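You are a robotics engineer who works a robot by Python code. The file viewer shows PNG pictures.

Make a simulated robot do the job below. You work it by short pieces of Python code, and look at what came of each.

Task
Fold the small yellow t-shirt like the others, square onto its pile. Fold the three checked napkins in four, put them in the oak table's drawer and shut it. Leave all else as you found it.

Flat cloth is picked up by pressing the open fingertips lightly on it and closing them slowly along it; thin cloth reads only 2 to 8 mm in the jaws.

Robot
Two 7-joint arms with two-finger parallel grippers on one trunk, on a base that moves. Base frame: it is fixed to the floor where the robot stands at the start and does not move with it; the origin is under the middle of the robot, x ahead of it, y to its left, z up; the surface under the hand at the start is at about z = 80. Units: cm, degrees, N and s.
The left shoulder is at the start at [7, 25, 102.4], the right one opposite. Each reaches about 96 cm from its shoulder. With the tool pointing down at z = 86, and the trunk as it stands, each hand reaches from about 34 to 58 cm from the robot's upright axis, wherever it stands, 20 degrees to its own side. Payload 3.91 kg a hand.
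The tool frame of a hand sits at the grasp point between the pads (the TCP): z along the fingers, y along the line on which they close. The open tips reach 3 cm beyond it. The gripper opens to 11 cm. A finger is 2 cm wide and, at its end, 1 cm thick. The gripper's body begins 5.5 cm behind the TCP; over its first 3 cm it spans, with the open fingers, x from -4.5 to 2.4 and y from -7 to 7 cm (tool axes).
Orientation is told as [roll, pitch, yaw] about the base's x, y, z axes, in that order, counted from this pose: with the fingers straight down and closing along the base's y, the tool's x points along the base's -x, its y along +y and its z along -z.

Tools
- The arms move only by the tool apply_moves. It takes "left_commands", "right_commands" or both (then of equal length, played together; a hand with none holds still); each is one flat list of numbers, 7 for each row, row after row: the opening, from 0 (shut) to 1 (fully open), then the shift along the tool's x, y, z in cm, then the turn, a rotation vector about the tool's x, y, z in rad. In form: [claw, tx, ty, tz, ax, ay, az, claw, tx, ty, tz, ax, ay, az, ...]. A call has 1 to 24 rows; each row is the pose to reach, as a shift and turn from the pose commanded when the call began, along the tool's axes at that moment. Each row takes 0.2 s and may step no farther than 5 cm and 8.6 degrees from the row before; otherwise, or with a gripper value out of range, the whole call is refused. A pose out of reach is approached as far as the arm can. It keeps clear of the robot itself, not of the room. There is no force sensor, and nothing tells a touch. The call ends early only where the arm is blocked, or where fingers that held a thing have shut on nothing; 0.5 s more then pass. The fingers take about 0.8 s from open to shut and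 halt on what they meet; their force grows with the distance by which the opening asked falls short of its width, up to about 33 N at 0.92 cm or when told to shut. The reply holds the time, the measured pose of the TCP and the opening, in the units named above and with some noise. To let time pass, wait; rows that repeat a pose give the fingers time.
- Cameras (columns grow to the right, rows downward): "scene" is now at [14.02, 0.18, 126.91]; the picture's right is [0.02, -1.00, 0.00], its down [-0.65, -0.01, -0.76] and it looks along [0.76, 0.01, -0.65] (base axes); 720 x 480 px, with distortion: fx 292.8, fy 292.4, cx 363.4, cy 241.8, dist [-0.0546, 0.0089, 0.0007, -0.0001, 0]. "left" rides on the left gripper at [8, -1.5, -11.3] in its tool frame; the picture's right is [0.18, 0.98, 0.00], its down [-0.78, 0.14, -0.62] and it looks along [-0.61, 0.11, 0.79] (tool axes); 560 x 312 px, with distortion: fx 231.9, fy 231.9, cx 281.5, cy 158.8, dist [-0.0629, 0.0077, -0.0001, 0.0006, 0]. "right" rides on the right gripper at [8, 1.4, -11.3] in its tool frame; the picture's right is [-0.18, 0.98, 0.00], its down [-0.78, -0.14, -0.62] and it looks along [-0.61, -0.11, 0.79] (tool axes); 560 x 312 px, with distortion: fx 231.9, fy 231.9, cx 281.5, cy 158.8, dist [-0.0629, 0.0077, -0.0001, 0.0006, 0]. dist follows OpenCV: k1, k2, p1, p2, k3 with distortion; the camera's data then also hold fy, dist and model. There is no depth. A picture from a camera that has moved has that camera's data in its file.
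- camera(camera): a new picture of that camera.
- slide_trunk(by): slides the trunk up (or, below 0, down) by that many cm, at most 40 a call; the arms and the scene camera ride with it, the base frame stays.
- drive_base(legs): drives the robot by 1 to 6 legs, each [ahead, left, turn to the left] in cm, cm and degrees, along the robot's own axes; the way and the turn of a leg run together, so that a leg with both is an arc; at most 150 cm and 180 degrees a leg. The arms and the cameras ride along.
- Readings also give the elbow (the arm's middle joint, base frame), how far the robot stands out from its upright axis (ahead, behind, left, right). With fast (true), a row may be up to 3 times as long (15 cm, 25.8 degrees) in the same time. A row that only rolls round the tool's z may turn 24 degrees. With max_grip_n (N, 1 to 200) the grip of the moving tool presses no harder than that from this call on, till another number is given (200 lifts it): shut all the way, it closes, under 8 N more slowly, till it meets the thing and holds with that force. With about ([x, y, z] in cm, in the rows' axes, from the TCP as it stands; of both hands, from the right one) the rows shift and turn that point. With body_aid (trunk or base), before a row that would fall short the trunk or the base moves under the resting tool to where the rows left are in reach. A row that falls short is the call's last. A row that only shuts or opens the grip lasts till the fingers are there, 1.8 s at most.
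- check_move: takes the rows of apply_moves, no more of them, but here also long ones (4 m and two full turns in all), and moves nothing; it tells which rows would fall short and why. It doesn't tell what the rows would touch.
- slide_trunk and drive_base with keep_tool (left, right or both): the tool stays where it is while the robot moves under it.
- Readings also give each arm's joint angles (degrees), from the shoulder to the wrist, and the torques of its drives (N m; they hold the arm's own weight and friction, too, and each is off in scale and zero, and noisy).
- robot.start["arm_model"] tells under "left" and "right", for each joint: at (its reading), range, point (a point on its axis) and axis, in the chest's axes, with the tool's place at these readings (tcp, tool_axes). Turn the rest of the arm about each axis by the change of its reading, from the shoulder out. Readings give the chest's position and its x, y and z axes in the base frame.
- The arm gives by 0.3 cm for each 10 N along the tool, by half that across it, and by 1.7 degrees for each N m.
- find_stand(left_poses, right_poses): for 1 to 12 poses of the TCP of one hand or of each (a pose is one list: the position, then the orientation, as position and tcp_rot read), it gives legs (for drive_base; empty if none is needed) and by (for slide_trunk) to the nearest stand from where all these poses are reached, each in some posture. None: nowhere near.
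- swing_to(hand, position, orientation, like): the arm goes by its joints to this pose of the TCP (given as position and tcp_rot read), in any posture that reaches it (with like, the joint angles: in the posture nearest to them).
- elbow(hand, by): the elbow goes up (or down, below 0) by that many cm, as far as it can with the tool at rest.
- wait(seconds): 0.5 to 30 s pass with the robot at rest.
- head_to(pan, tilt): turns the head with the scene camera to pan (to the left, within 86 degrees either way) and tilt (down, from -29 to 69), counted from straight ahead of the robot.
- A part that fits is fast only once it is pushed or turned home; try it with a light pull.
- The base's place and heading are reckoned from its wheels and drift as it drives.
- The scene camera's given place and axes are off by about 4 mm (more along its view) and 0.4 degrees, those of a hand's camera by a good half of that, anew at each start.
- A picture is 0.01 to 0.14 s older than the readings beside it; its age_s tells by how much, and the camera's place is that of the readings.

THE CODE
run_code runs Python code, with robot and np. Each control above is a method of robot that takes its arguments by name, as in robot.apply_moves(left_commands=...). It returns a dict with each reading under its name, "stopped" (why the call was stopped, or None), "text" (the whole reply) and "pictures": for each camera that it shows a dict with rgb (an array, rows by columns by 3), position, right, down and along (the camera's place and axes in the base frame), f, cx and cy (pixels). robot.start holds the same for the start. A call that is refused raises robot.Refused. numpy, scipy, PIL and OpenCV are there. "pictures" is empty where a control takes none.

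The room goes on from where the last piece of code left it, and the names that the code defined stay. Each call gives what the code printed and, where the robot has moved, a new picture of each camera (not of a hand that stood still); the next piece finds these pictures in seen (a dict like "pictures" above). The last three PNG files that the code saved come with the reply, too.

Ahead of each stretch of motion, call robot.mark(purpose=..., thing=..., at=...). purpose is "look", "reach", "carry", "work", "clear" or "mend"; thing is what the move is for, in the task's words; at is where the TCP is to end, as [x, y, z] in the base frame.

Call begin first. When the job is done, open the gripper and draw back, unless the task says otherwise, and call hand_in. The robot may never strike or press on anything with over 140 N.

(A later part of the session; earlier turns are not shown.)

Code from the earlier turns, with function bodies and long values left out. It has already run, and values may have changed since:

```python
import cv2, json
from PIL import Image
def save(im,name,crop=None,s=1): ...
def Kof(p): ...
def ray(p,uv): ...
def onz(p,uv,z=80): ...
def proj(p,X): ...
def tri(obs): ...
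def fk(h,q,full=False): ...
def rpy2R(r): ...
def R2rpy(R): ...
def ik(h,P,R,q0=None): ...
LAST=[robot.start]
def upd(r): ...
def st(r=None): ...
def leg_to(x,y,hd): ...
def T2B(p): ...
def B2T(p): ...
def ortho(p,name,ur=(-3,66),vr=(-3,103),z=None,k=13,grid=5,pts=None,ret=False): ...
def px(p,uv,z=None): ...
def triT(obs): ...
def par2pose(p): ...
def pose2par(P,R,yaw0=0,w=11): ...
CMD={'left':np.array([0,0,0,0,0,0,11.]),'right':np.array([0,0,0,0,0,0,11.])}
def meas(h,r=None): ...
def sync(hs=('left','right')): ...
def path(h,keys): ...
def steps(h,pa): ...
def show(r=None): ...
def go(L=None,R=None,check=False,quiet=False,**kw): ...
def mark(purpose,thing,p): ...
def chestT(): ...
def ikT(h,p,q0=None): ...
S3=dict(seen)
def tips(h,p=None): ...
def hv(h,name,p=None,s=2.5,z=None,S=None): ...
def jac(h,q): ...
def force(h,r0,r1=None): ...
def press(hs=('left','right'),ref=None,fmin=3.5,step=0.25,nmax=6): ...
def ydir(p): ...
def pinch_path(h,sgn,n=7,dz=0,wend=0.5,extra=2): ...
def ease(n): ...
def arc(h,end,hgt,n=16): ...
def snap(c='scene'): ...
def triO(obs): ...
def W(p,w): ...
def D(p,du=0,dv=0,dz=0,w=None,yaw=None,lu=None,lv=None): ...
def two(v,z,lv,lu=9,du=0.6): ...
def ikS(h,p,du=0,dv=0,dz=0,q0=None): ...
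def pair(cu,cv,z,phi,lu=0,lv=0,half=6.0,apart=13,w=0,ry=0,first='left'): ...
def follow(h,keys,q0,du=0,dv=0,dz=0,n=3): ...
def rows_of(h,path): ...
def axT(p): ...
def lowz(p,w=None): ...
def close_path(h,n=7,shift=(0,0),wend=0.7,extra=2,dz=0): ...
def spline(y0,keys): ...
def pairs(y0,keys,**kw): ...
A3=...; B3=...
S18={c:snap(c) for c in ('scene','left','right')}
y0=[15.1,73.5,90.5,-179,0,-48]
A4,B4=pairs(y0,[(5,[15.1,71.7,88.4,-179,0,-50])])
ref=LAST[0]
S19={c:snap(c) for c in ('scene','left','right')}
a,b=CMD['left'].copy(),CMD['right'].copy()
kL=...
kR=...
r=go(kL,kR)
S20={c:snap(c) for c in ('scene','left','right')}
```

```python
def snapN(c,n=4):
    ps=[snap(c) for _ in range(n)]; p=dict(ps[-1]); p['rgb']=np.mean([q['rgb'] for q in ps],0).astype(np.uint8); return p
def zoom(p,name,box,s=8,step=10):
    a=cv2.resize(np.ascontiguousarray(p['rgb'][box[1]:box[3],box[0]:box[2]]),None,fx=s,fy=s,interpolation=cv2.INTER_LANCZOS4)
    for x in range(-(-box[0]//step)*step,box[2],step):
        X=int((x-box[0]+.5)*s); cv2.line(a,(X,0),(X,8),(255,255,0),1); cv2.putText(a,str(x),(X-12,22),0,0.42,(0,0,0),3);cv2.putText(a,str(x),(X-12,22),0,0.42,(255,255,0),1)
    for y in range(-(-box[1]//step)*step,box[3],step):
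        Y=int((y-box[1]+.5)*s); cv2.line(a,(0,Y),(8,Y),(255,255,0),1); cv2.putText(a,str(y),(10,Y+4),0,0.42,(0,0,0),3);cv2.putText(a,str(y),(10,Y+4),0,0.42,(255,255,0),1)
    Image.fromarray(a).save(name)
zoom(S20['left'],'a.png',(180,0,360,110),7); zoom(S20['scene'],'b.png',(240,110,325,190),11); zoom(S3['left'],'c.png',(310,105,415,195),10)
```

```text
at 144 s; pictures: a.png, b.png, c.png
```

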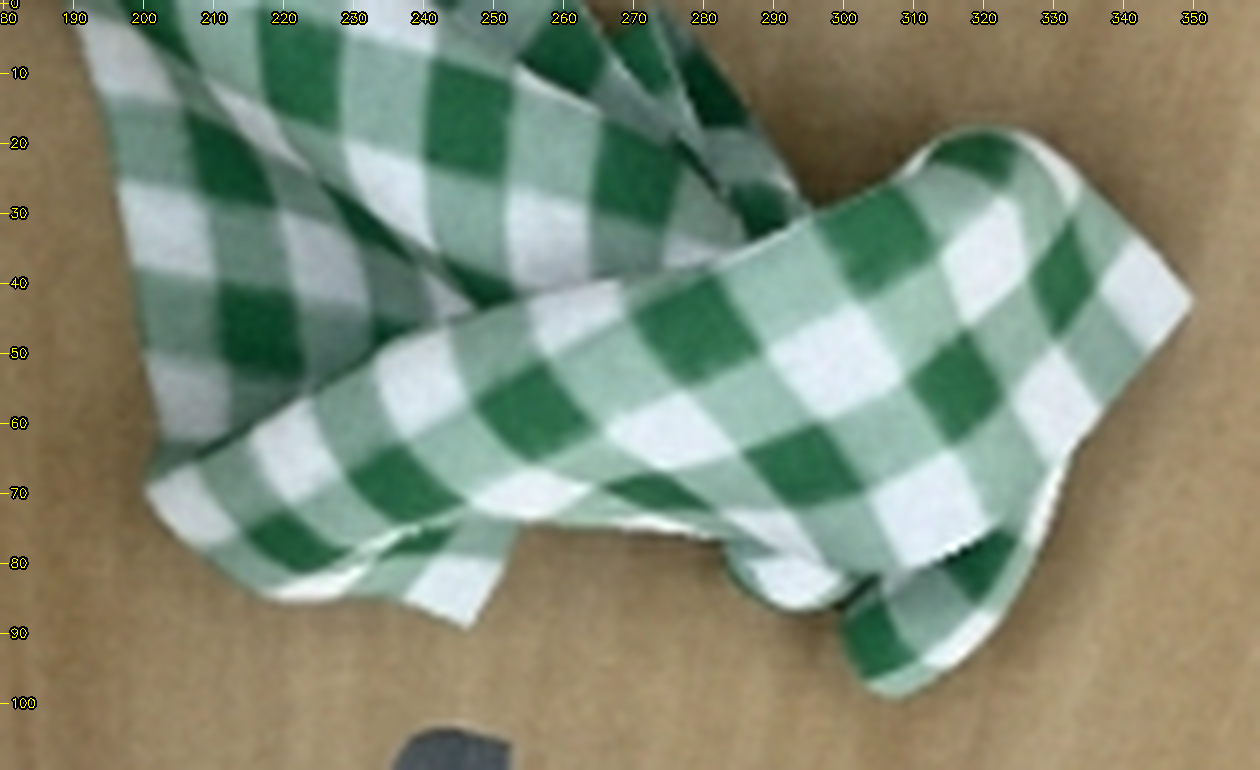

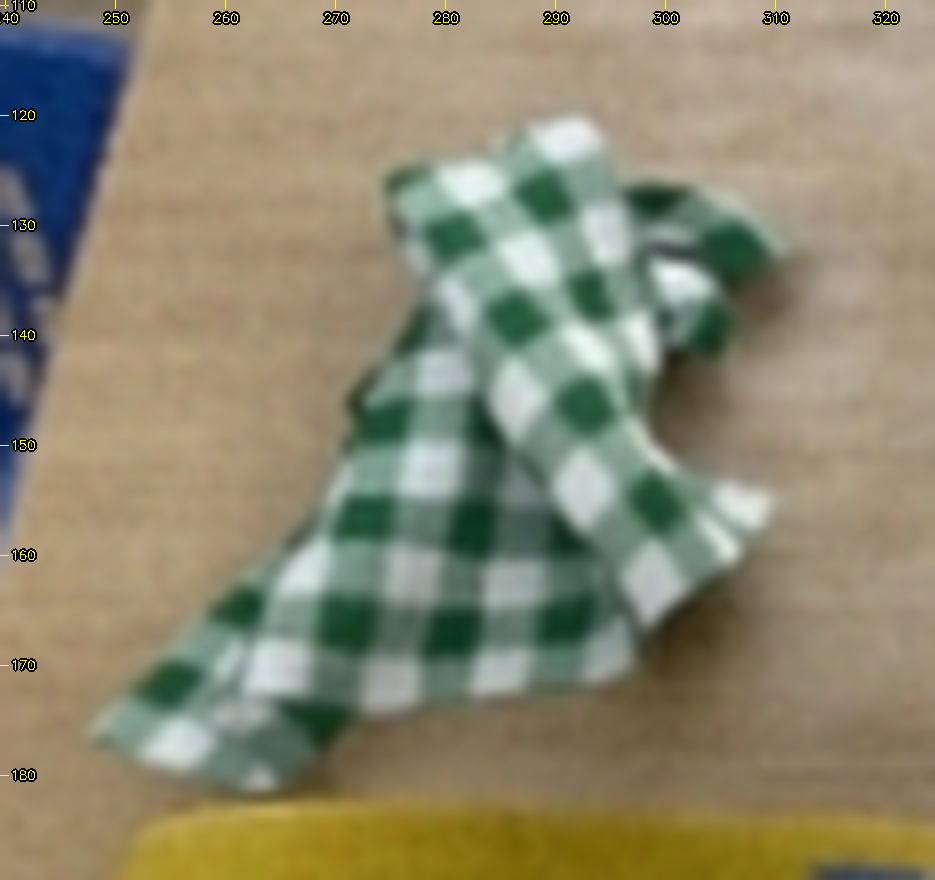

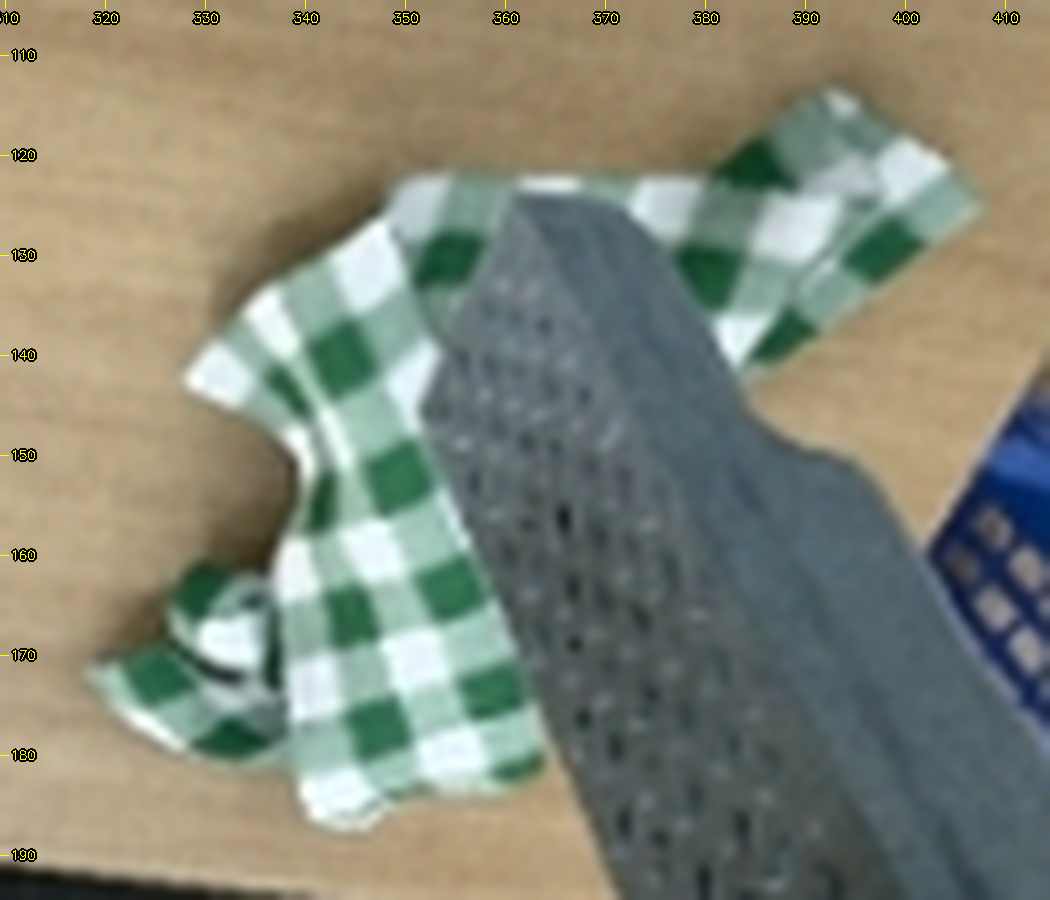

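```python
Lp,Sp=S20['left'],S20['scene']
for n,a,b in (('P1',(246.3,89),(310,155.5)),('P1 sq',(244,83),(306.5,155.7)),('P1 2,0',(226,83.5),(305,158.5)),('4,0',(206,72),(298.5,163)),('P2',(349.7,42.3),(291,120.3)),('P2 sq',(343,41),(290.5,122)),('0,10',(330,56),(294.5,130.5)),('2,10',(320,36),(282.5,126)),('2,8',(298,51),(287.5,133.5)),('2,6',(275,61),(293,141))):
    print(n,*triT([(Lp,a),(Sp,b)]))
ortho(Lp,'a.png',ur=(28,60),vr=(72,100),z=82.5,k=35,grid=2)
```

```text
P1 [41.09 80.14 80.6 ] [0.4 0.4]
P1 sq [40.73 81.05 80.9 ] [0.39 0.39]
P1 2,0 [38.55 81.05 82.09] [0.38 0.38]
4,0 [36.19 82.43 82.91] [0.37 0.37]
P2 [53.15 87.62 82.09] [1.52 1.52]
P2 sq [52.26 87.63 82.24] [1.5 1.5]
0,10 [51.37 86.03 80.29] [0.73 0.73]
2,10 [48.78 88.52 84.2 ] [0.83 0.83]
2,8 [46.74 86.71 83.44] [0.52 0.52]
2,6 [44.37 84.99 82.85] [0.52 0.52]
at 144 s; pictures: a.png
```

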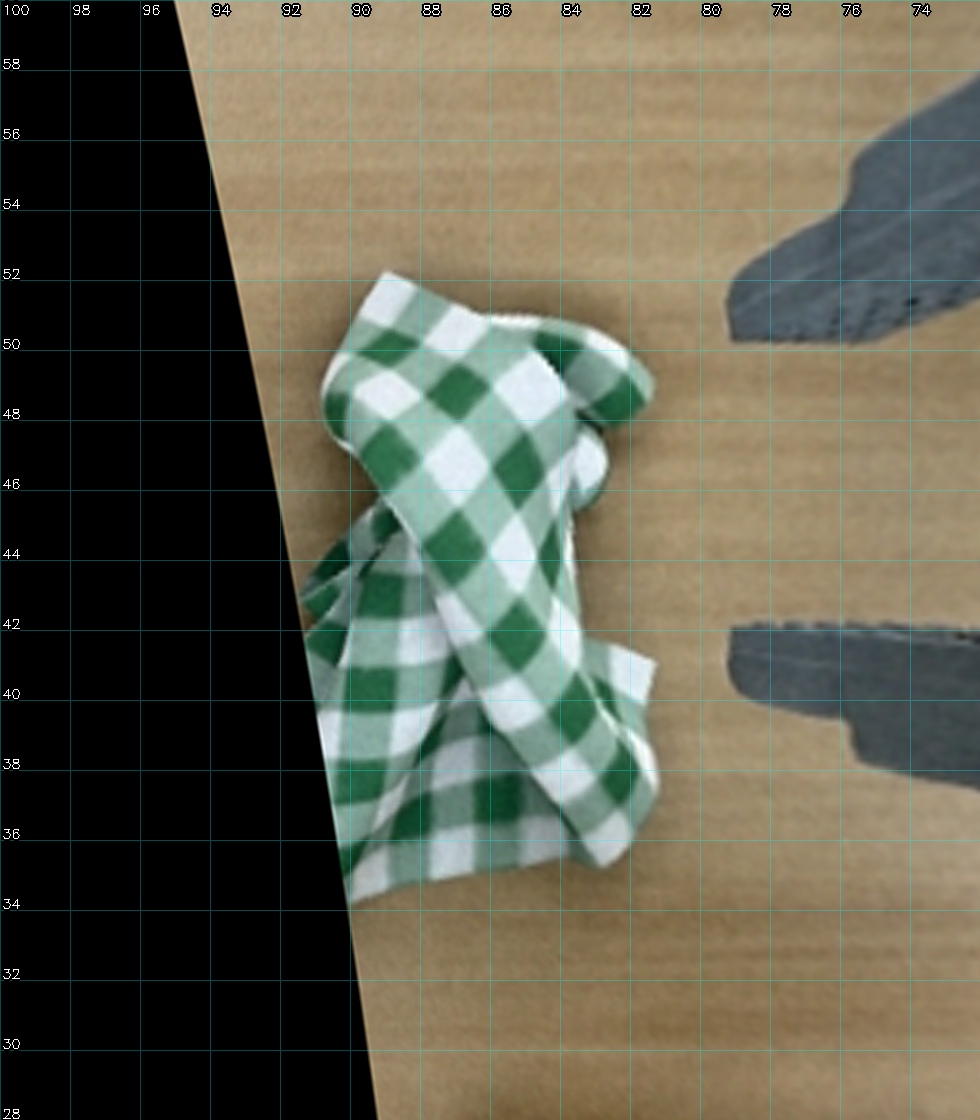

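```python
print(px(Lp,[(246.3,89),(253,74),(236,85)],80.8))
pR=[40.6,81.0,84.5,-90,0,-18,2.8]; pL=[47,101,98,-120,-8,6,3.5]
kR=[(8,[35,68,96,-90,0,-12,3]),(15,pR)]; kL=[(9,pL)]
go(kL,kR,check=True)
print(ikT('right',D(pR,dz=-4.3)))
```

```text
[[40.92 80.6  80.8 ]
 [41.6  82.79 80.8 ]
 [39.5  80.92 80.8 ]]
{'left': array([2.7, 5.2]), 'right': array([4.8, 2. ])} every row is in reach
(array([  80.,  -12., -111.,   33.,  -65.,   59.,  -51.]), 0.0)
at 144 s; pictures: scene
```

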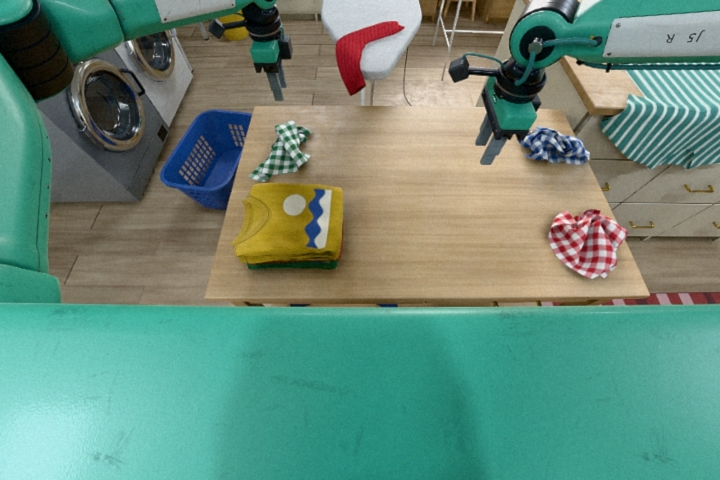

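```python
pL=[48,99,97,-85,-8,3,3.2]; kL=[(9,pL)]
mark('reach','green checked napkin',pR)
r=go(kL,kR)
S21={c:snap(c) for c in ('scene','left','right')}
hv('right','a.png',z=80.1,S=S21); zoom(S21['left'],'b.png',(180,20,400,170),6)
```

```text
stopped: None t 148.2
l meas [ 47.95  99.05  96.98 -85.28  -8.05   2.86   3.23] cmd [ 48.   99.   97.  -85.   -8.    3.    3.2] 
   q [99.1, 35.7, -111.1, 60.5, 103.5, -71.6, -62.9] tq [29.82, -2.21, 9.5, -2.13, -0.18, 0.52, 0.03]
r meas [ 40.54  80.97  84.69 -90.1    0.06 -18.     2.91] cmd [ 40.6  81.   84.5 -90.    0.  -18.    2.8] 
   q [84.2, -9.0, -109.0, 41.0, -66.4, 60.3, -45.9] tq [39.45, -0.09, 7.88, -0.22, 0.16, -0.47, 0.22]
at 148 s; pictures: scene, right, left, a.png, b.png
```

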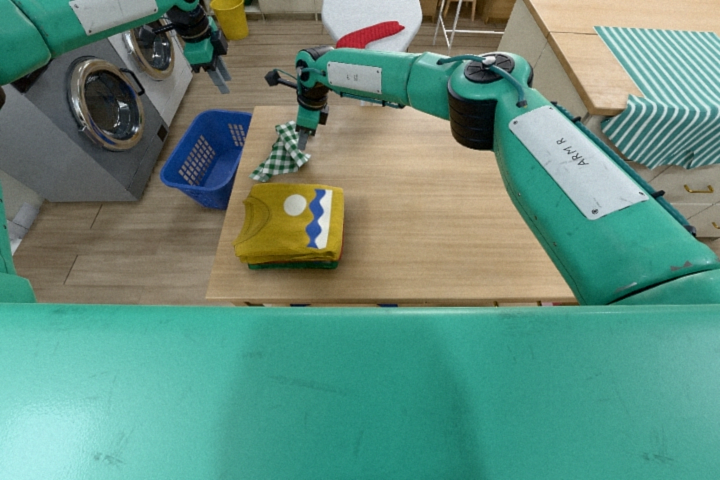

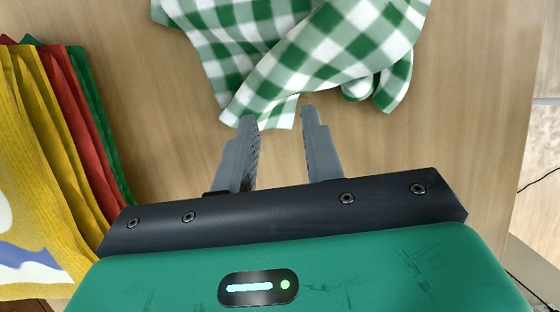

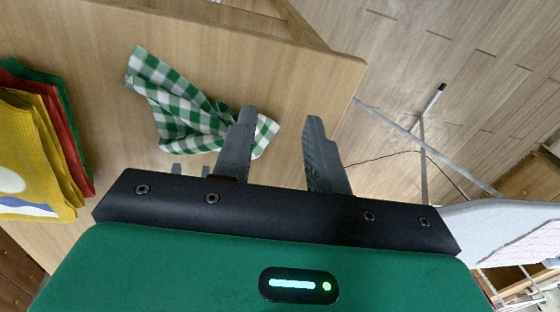

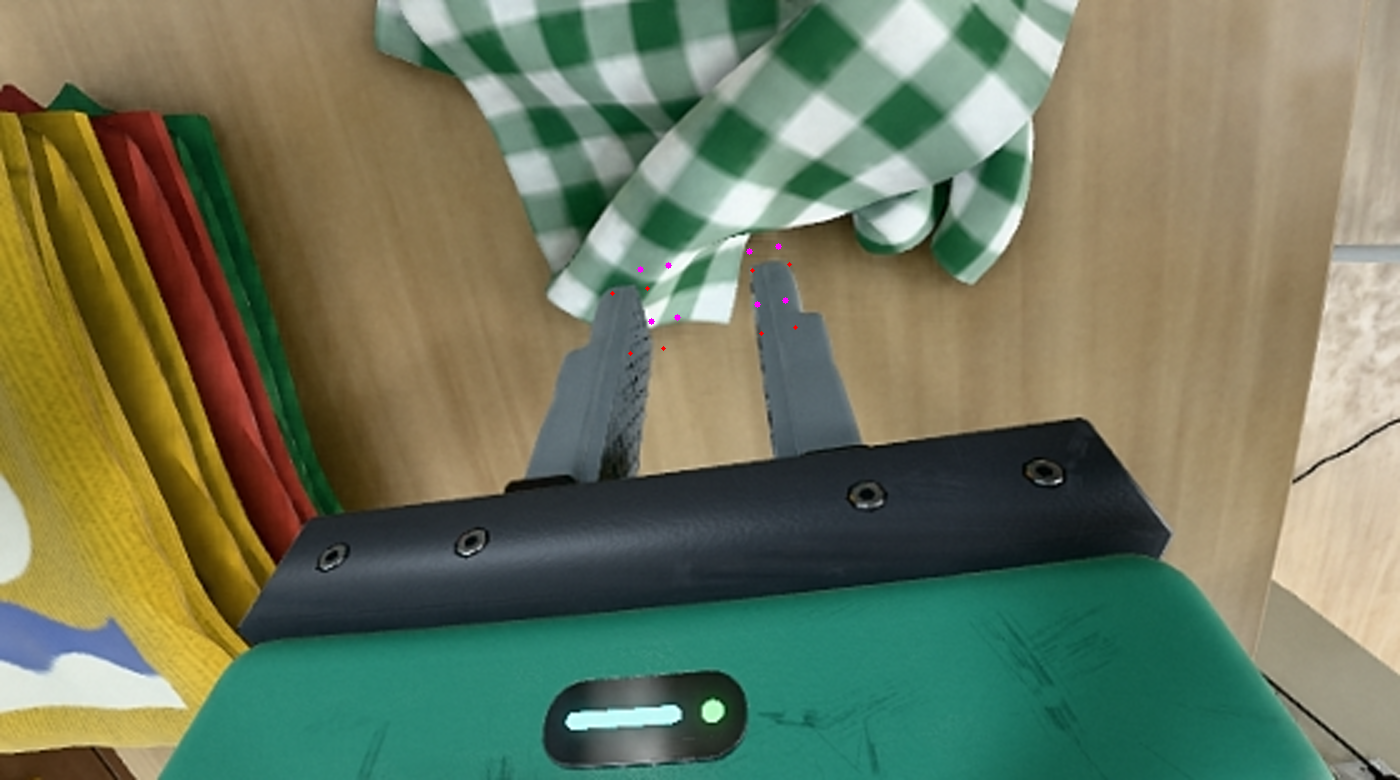

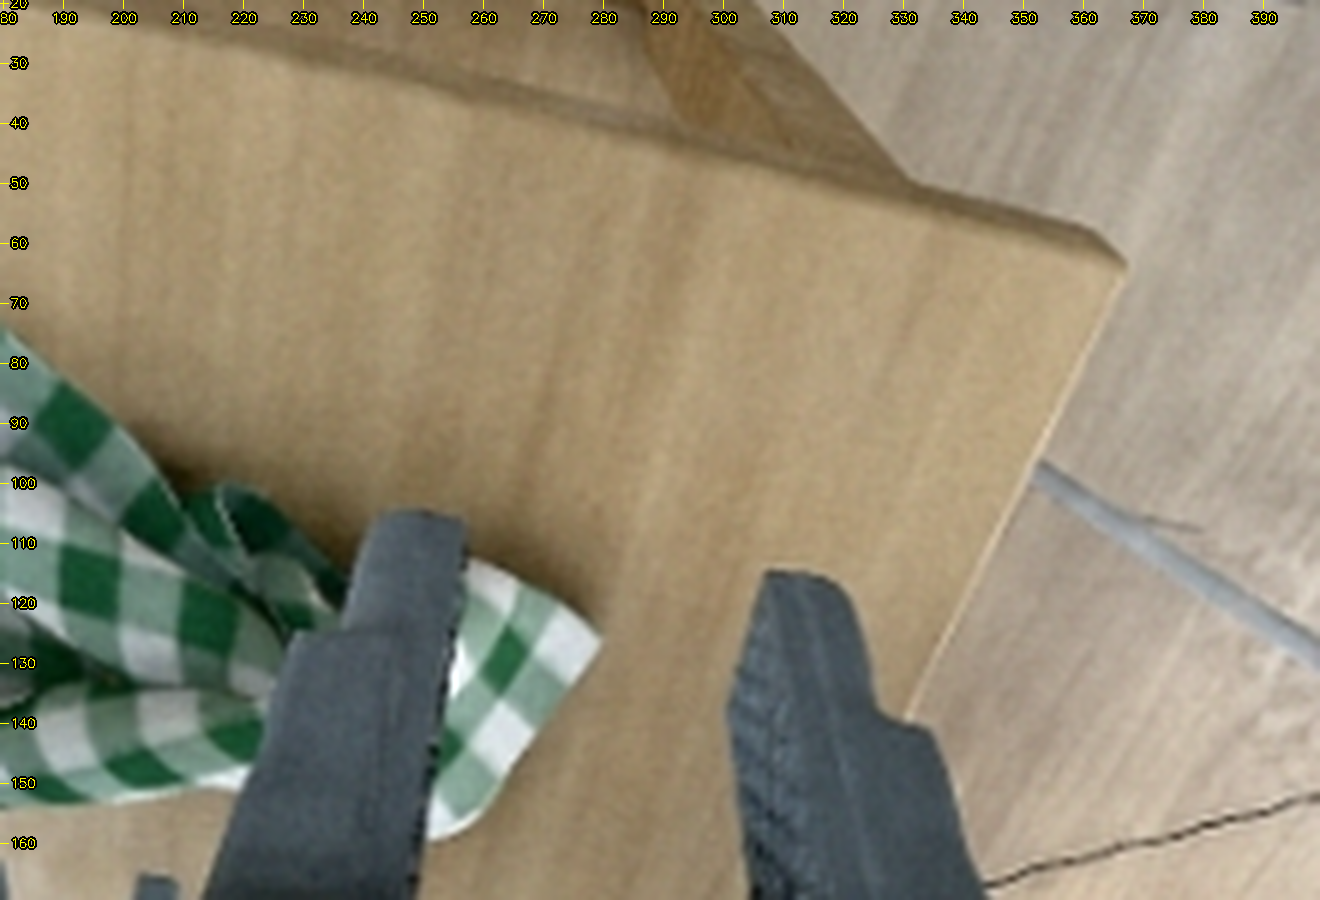

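```python
def touch(tg,n=5,fmin=2.5,step=0.2,nmax=5):
    ref=LAST[0]
    go(*[([(n,tg[h])] if h in tg else None) for h in ('left','right')],quiet=True)
    for h in tg: print(h,'z %.2f'%meas(h)[2],force(h,ref))
    todo=[h for h in tg if force(h,ref)[2]<fmin]
    if todo: press(todo,ref=ref,step=step,nmax=nmax,fmin=fmin)
    return ref
pR=[40.7,81.6,80.15,-90,0,-18,2.8]
mark('reach','green checked napkin',pR)
ref=touch({'right':pR})
r=go(None,pinch_path('right',-1,6,wend=0.2))
S22={c:snap(c) for c in ('scene','left','right')}
zoom(S22['right'],'a.png',(190,10,430,170),5)
```

```text
right z 80.32 [ 0.17 -1.48  2.39]
right cmd z 79.95 meas 80.19 [ 0.1  -1.62  5.29]
stopped: None t 152.4
l meas [ 47.95  99.05  96.99 -85.28  -8.05   2.86   3.23] cmd [ 48.   99.   97.  -85.   -8.    3.    3.2] 
   q [99.1, 35.7, -111.1, 60.4, 103.5, -71.6, -62.9] tq [29.63, -2.14, 9.16, -2.26, -0.16, 0.5, 0.14]
r meas [ 39.39  81.62  80.17 -90.02  -0.01 -18.     0.13] cmd [ 39.4   81.6   79.95 -90.     0.   -18.     0.  ] 
   q [80.2, -10.4, -110.1, 39.2, -68.0, 57.3, -46.3] tq [35.62, -2.51, 7.0, -0.24, 0.29, -0.04, 0.22]
at 152 s; pictures: scene, right, a.png
```

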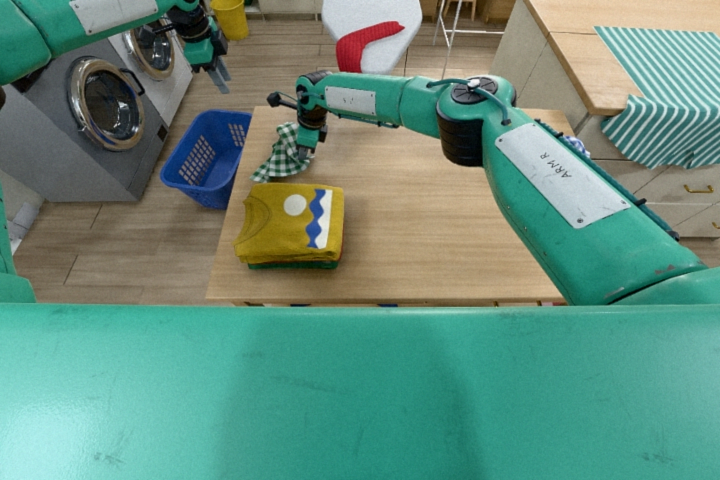

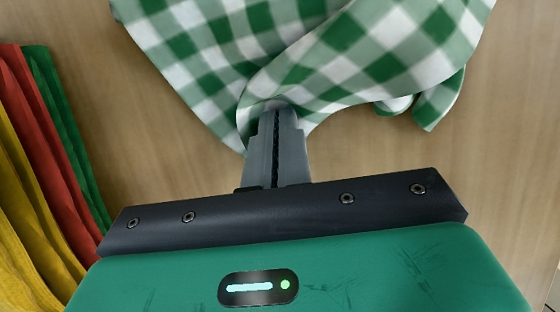

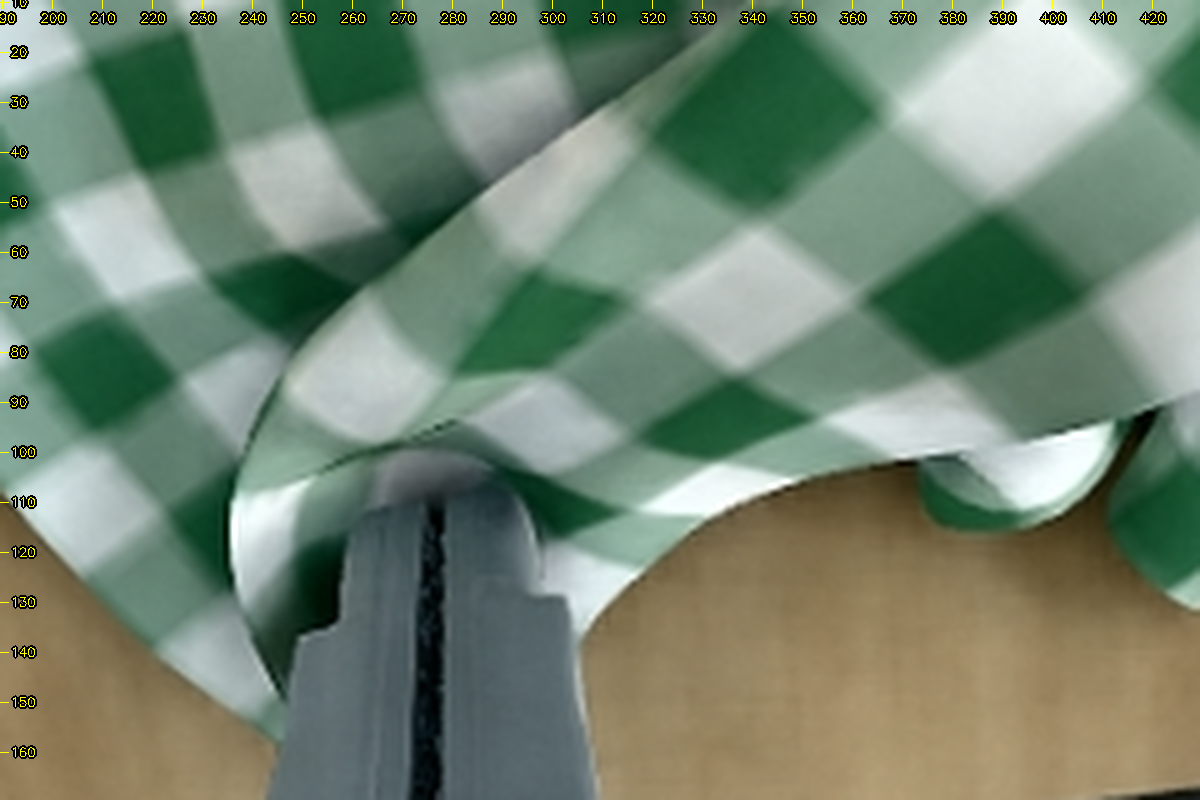

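```python
p=D(CMD['right'],-1.5,-4,3.5)
mark('work','green checked napkin',p)
r=go(None,[(6,p)])
S22={c:snap(c) for c in ('scene','left','right')}
zoom(S22['right'],'a.png',(190,10,430,170),5);zoom(S22['left'],'b.png',(100,30,340,190),5)
```

```text
stopped: None t 154.1
l meas [ 47.96  99.06  96.98 -85.28  -8.05   2.86   3.23] cmd [ 48.   99.   97.  -85.   -8.    3.    3.2] 
   q [99.2, 35.7, -111.1, 60.4, 103.6, -71.7, -62.9] tq [29.61, -2.01, 8.96, -2.2, -0.18, 0.46, 0.03]
r meas [ 37.86  77.58  83.69 -90.02  -0.01 -18.1    0.13] cmd [ 37.9   77.6   83.45 -90.     0.   -18.     0.  ] 
   q [86.8, -1.3, -112.5, 55.9, -67.4, 54.8, -39.9] tq [37.52, -0.71, 10.15, -0.8, 0.27, -0.3, 0.19]
at 154 s; pictures: scene, right, a.png, b.png
```

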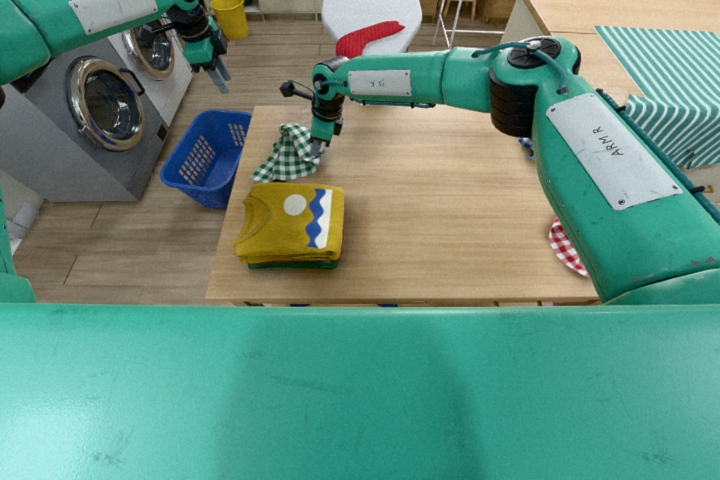

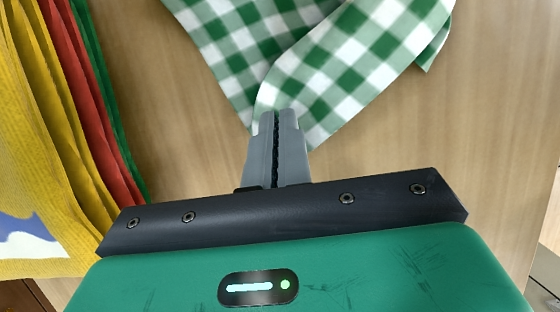

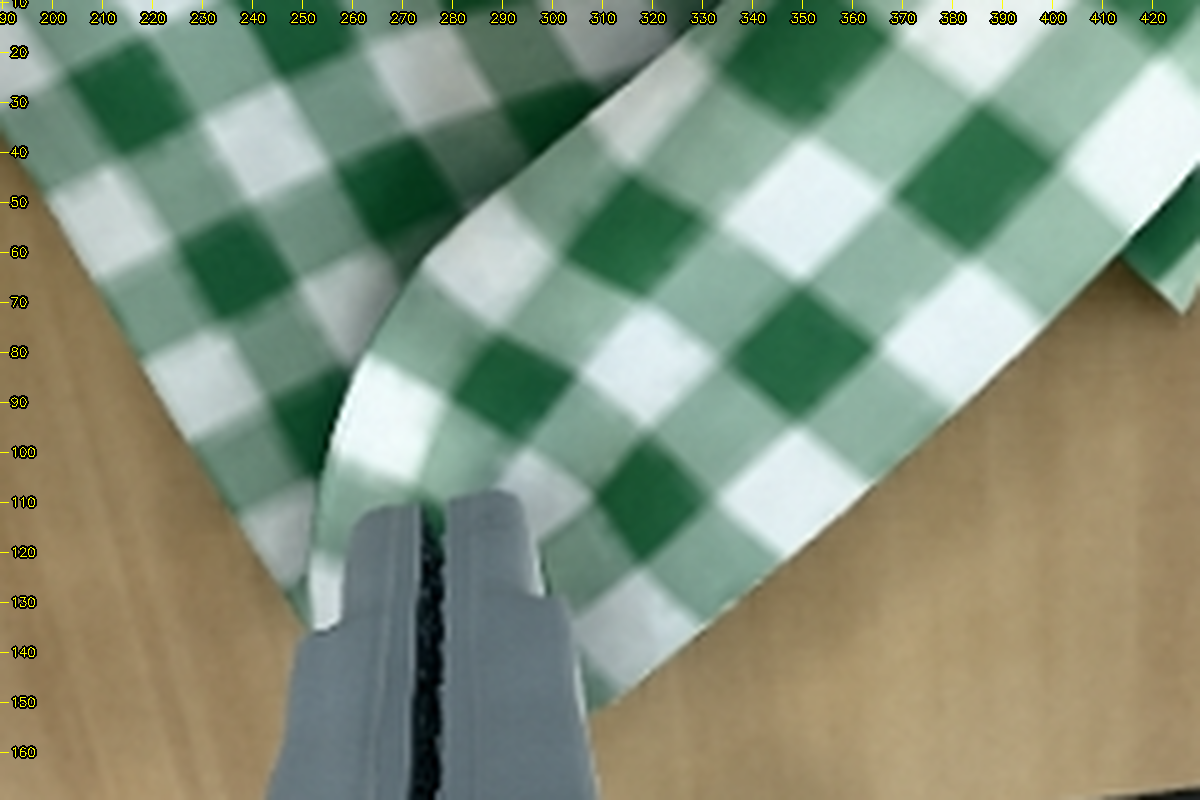

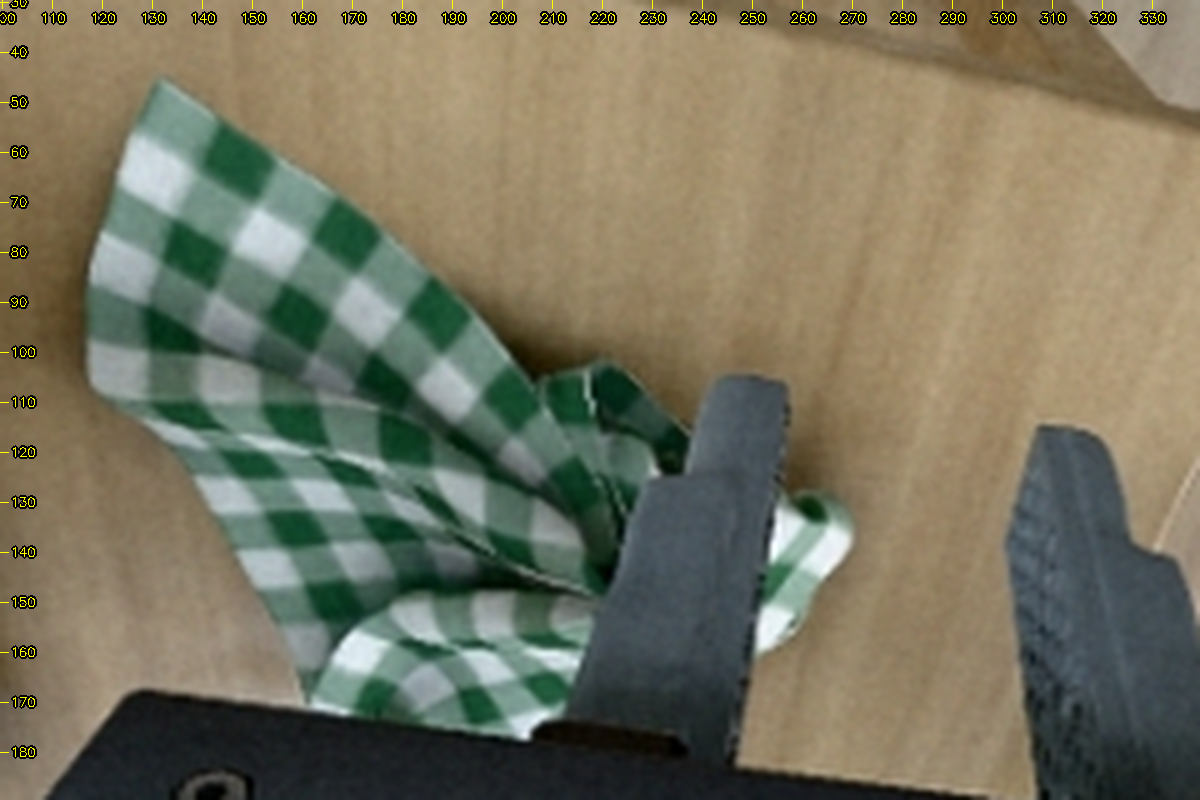

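```python
zoom(S22['scene'],'a.png',(240,110,335,195),11)
Lp,Sp=S22['left'],S22['scene']
print(triT([(Lp,(131.5,45.5)),(Sp,(248.5,177))]))
print(triT([(Lp,(127,64)),(Sp,(255.5,178.5))]))
print(triT([(Lp,(147,62)),(Sp,(255.5,171.5))]))
ortho(Lp,'b.png',ur=(25,55),vr=(72,102),z=81,k=35,grid=2)
```

```text
(array([32.98, 96.07, 80.93]), array([0.47, 0.47]))
(array([32.26, 93.9 , 81.17]), array([0.4, 0.4]))
(array([34.63, 94.45, 81.12]), array([0.53, 0.53]))
at 154 s; pictures: a.png, b.png
```

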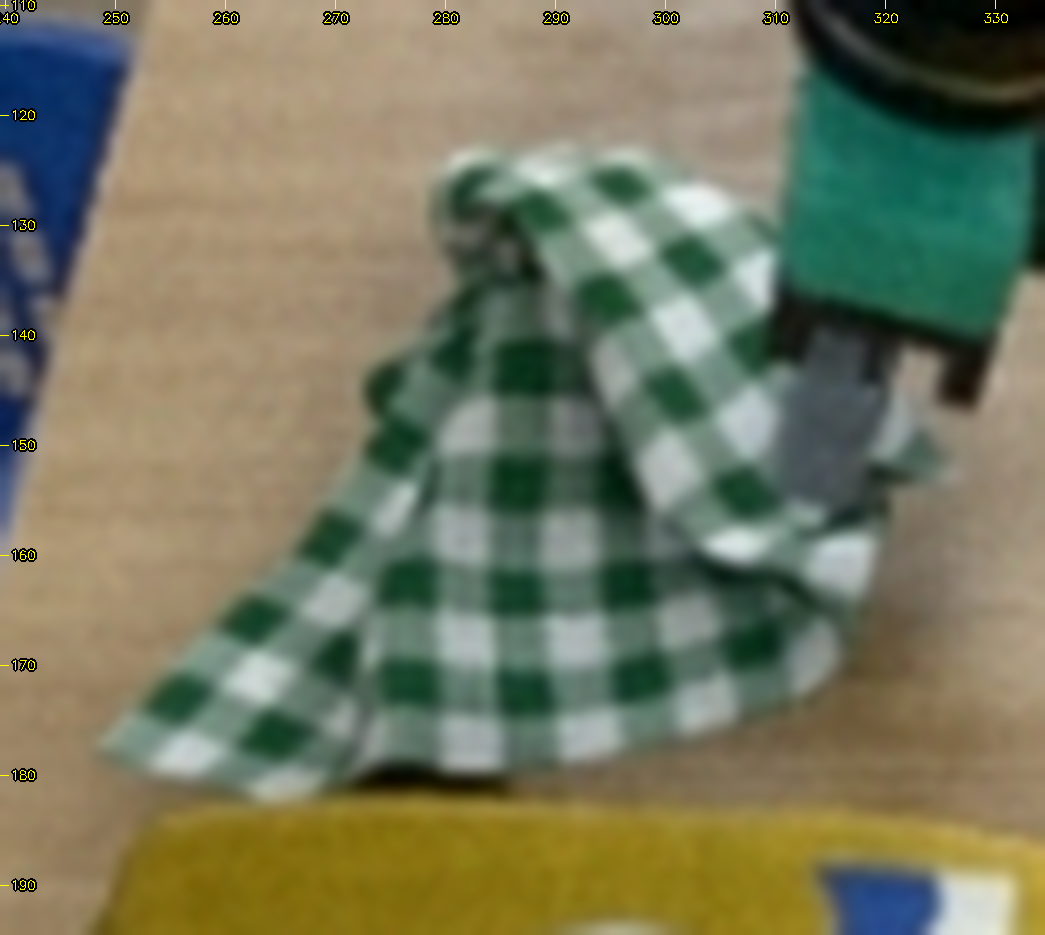

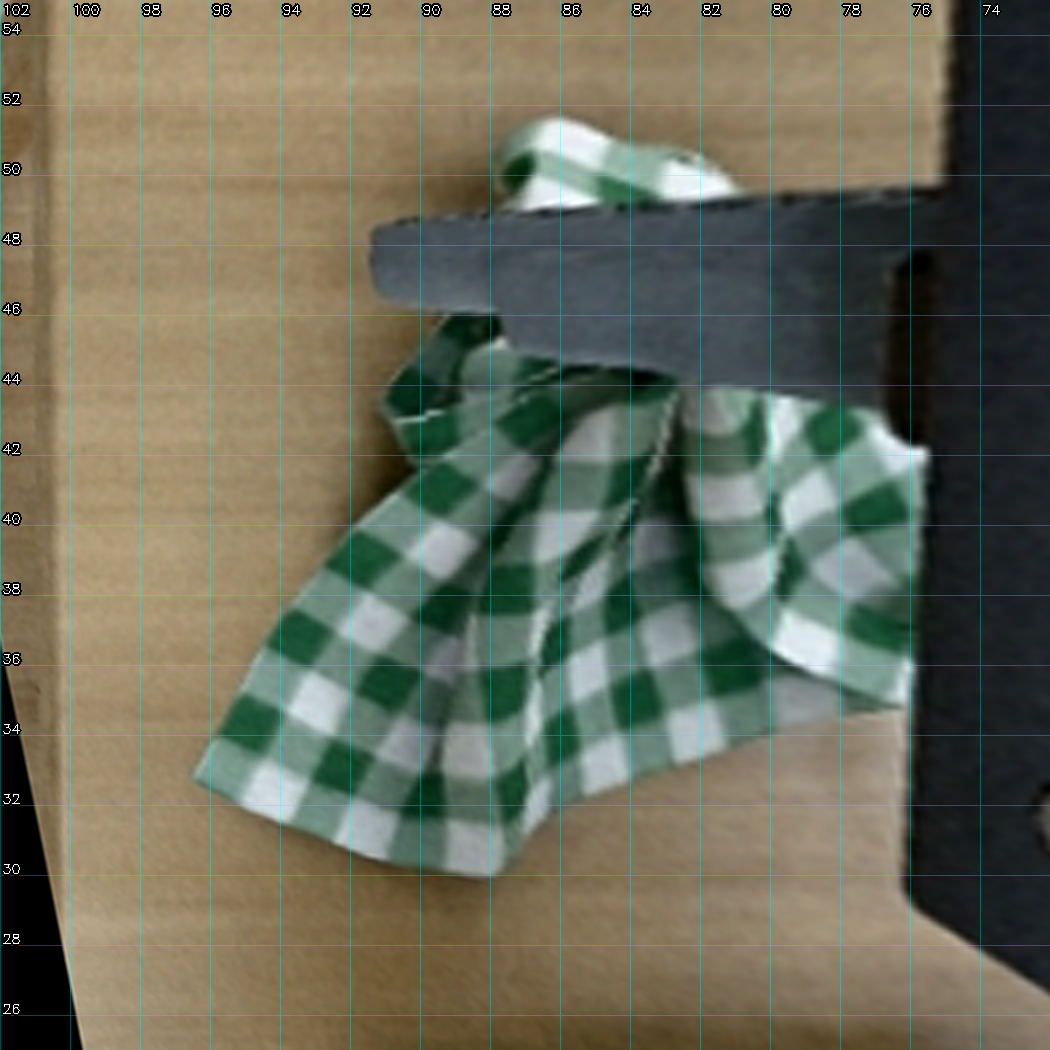

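```python
pL=[34.2,94.4,83,-117,0,0,3.0]
go([(5,[37.5,95.5,89,-108,-2,1,3]),(9,pL)],None,check=True)
mark('reach','green checked napkin',pL)
r=go([(5,[37.5,95.5,89,-108,-2,1,3]),(9,pL)],None,quiet=True)
S23={c:snap(c) for c in ('left',)}
hv('left','a.png',z=80.3,S=S23)
```

```text
{'left': array([3.5, 6.3])} every row is in reach
at 156 s; pictures: scene, left, a.png
```

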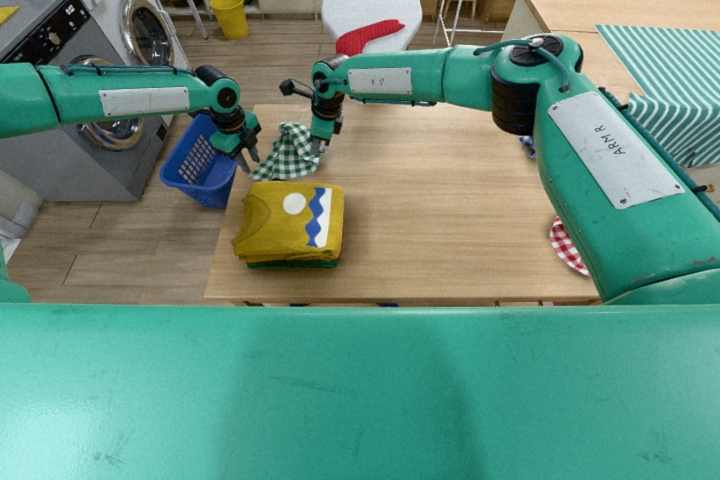

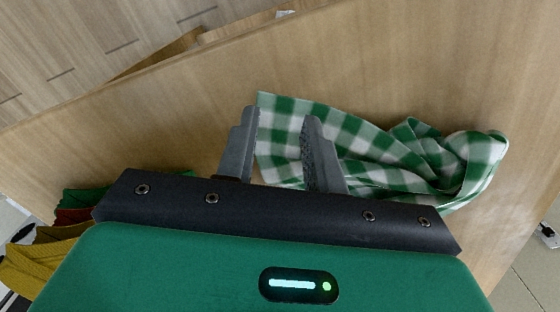

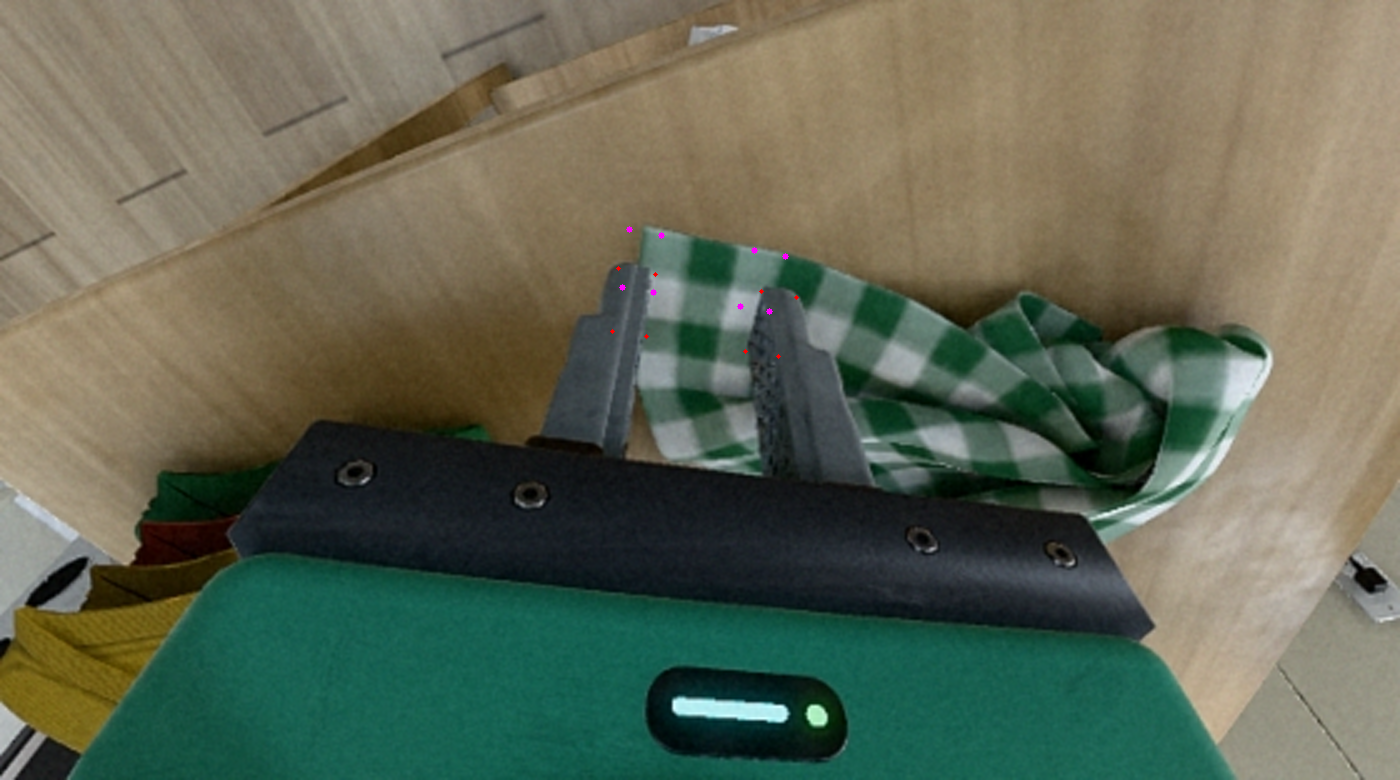

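```python
pL=[34.35,94.0,80.25,-117,0,0,3.0]
ref=touch({'left':pL},n=4)
r=go(pinch_path('left',1,6,wend=0.2),None)
S23={c:snap(c) for c in ('left',)}
zoom(S23['left'],'a.png',(190,30,430,190),5)
```

```text
left z 80.38 [ 0.14 -0.46  1.43]
left cmd z 80.05 meas 80.36 [-1.38  0.11  5.65]
stopped: None t 159.6
l meas [  35.54   93.34   80.35 -116.82   -0.04    0.13    0.13] cmd [  35.6    93.36   80.05 -117.      0.      0.      0.  ] 
   q [90.3, 38.6, -117.2, 81.0, 94.4, -63.4, -75.3] tq [23.66, -1.67, 8.17, -0.8, -0.3, 0.73, 0.02]
r meas [ 37.78  77.56  83.69 -90.02  -0.01 -18.1    0.13] cmd [ 37.9   77.6   83.45 -90.     0.   -18.     0.  ] 
   q [87.1, -1.2, -112.4, 56.3, -67.3, 55.0, -39.7] tq [38.24, 0.19, 9.86, -0.38, 0.17, -0.5, 0.23]
at 160 s; pictures: scene, left, a.png
```

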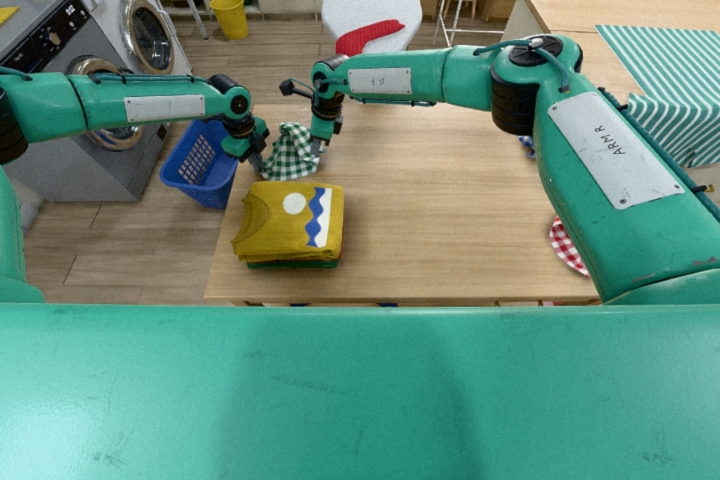

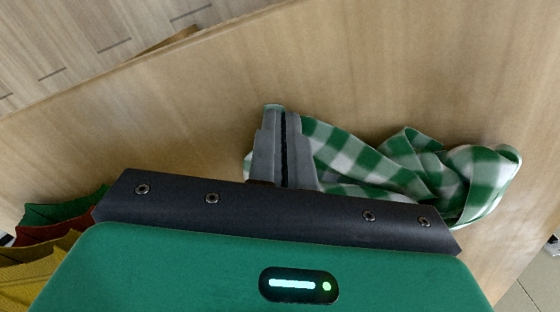

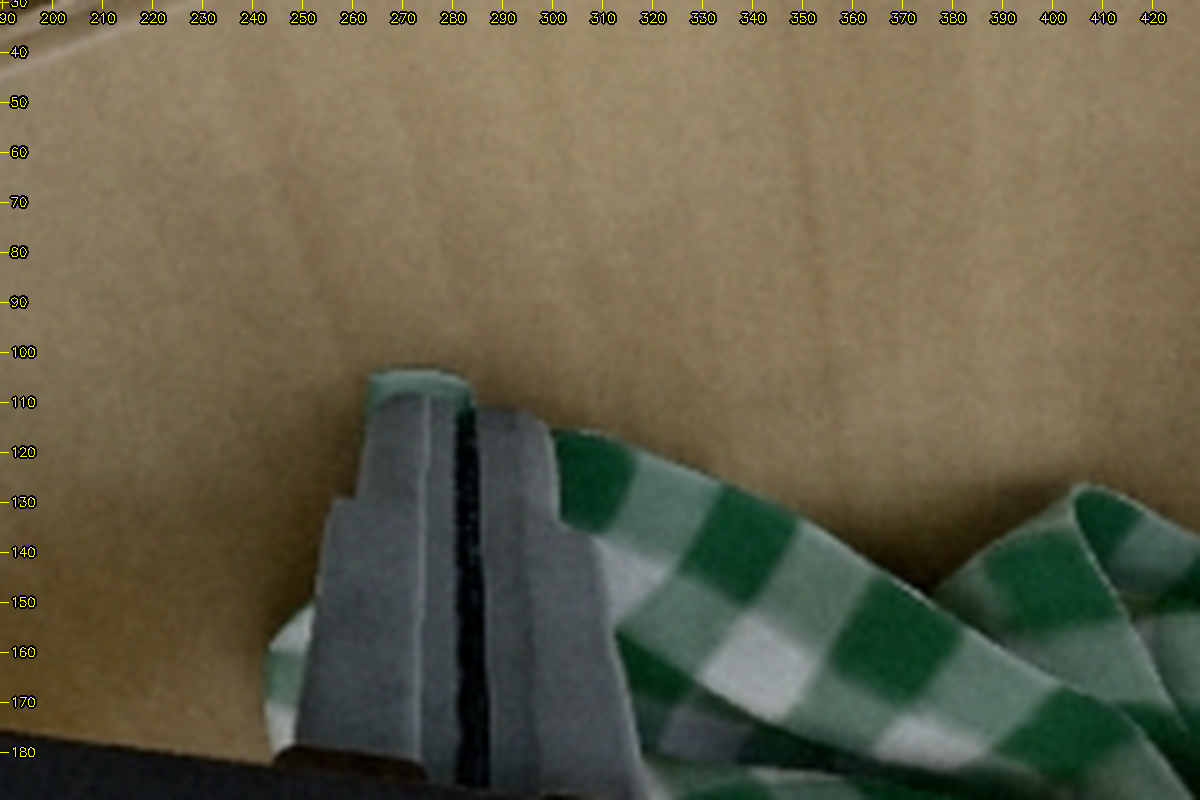

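```python
eL=[38,76,113,-90,-25,0,0]; eR=[38,54,113,-90,-25,0,0]
kL=[(6,[38,92,93,-105,-6,0,0]),(12,[39,86,106,-93,-17,0,0]),(18,eL)]; kR=[(6,[38,72,94,-90,-6,-12,0]),(12,[39,64,106,-90,-17,-4,0]),(18,eR)]
go(kL,kR,check=True)
mark('carry','green checked napkin',eL)
r=go(kL,kR)
S24={c:snap(c) for c in ('scene','left','right')}
zoom(S24['scene'],'a.png',(250,0,490,200),5)
```

```text
{'left': array([2.9, 3.1]), 'right': array([2.6, 2.5])} every row is in reach
stopped: None t 163.7
l meas [ 37.93  75.98 113.07 -89.94 -25.    -0.13   0.13] cmd [ 38.  76. 113. -90. -25.   0.   0.] 
   q [117.9, 27.9, -108.5, 94.5, 90.9, -73.1, -23.9] tq [24.84, -1.18, 10.33, -3.4, -0.61, 0.54, 0.08]
r meas [ 37.84  53.96 113.21 -89.78 -24.9    0.11   0.13] cmd [ 38.  54. 113. -90. -25.   0.   0.] 
   q [126.0, 25.6, -120.2, 95.0, -81.2, 63.9, -25.5] tq [31.49, -1.12, 10.2, -3.14, -0.53, -0.4, 0.24]
at 164 s; pictures: scene, right, left, a.png
```

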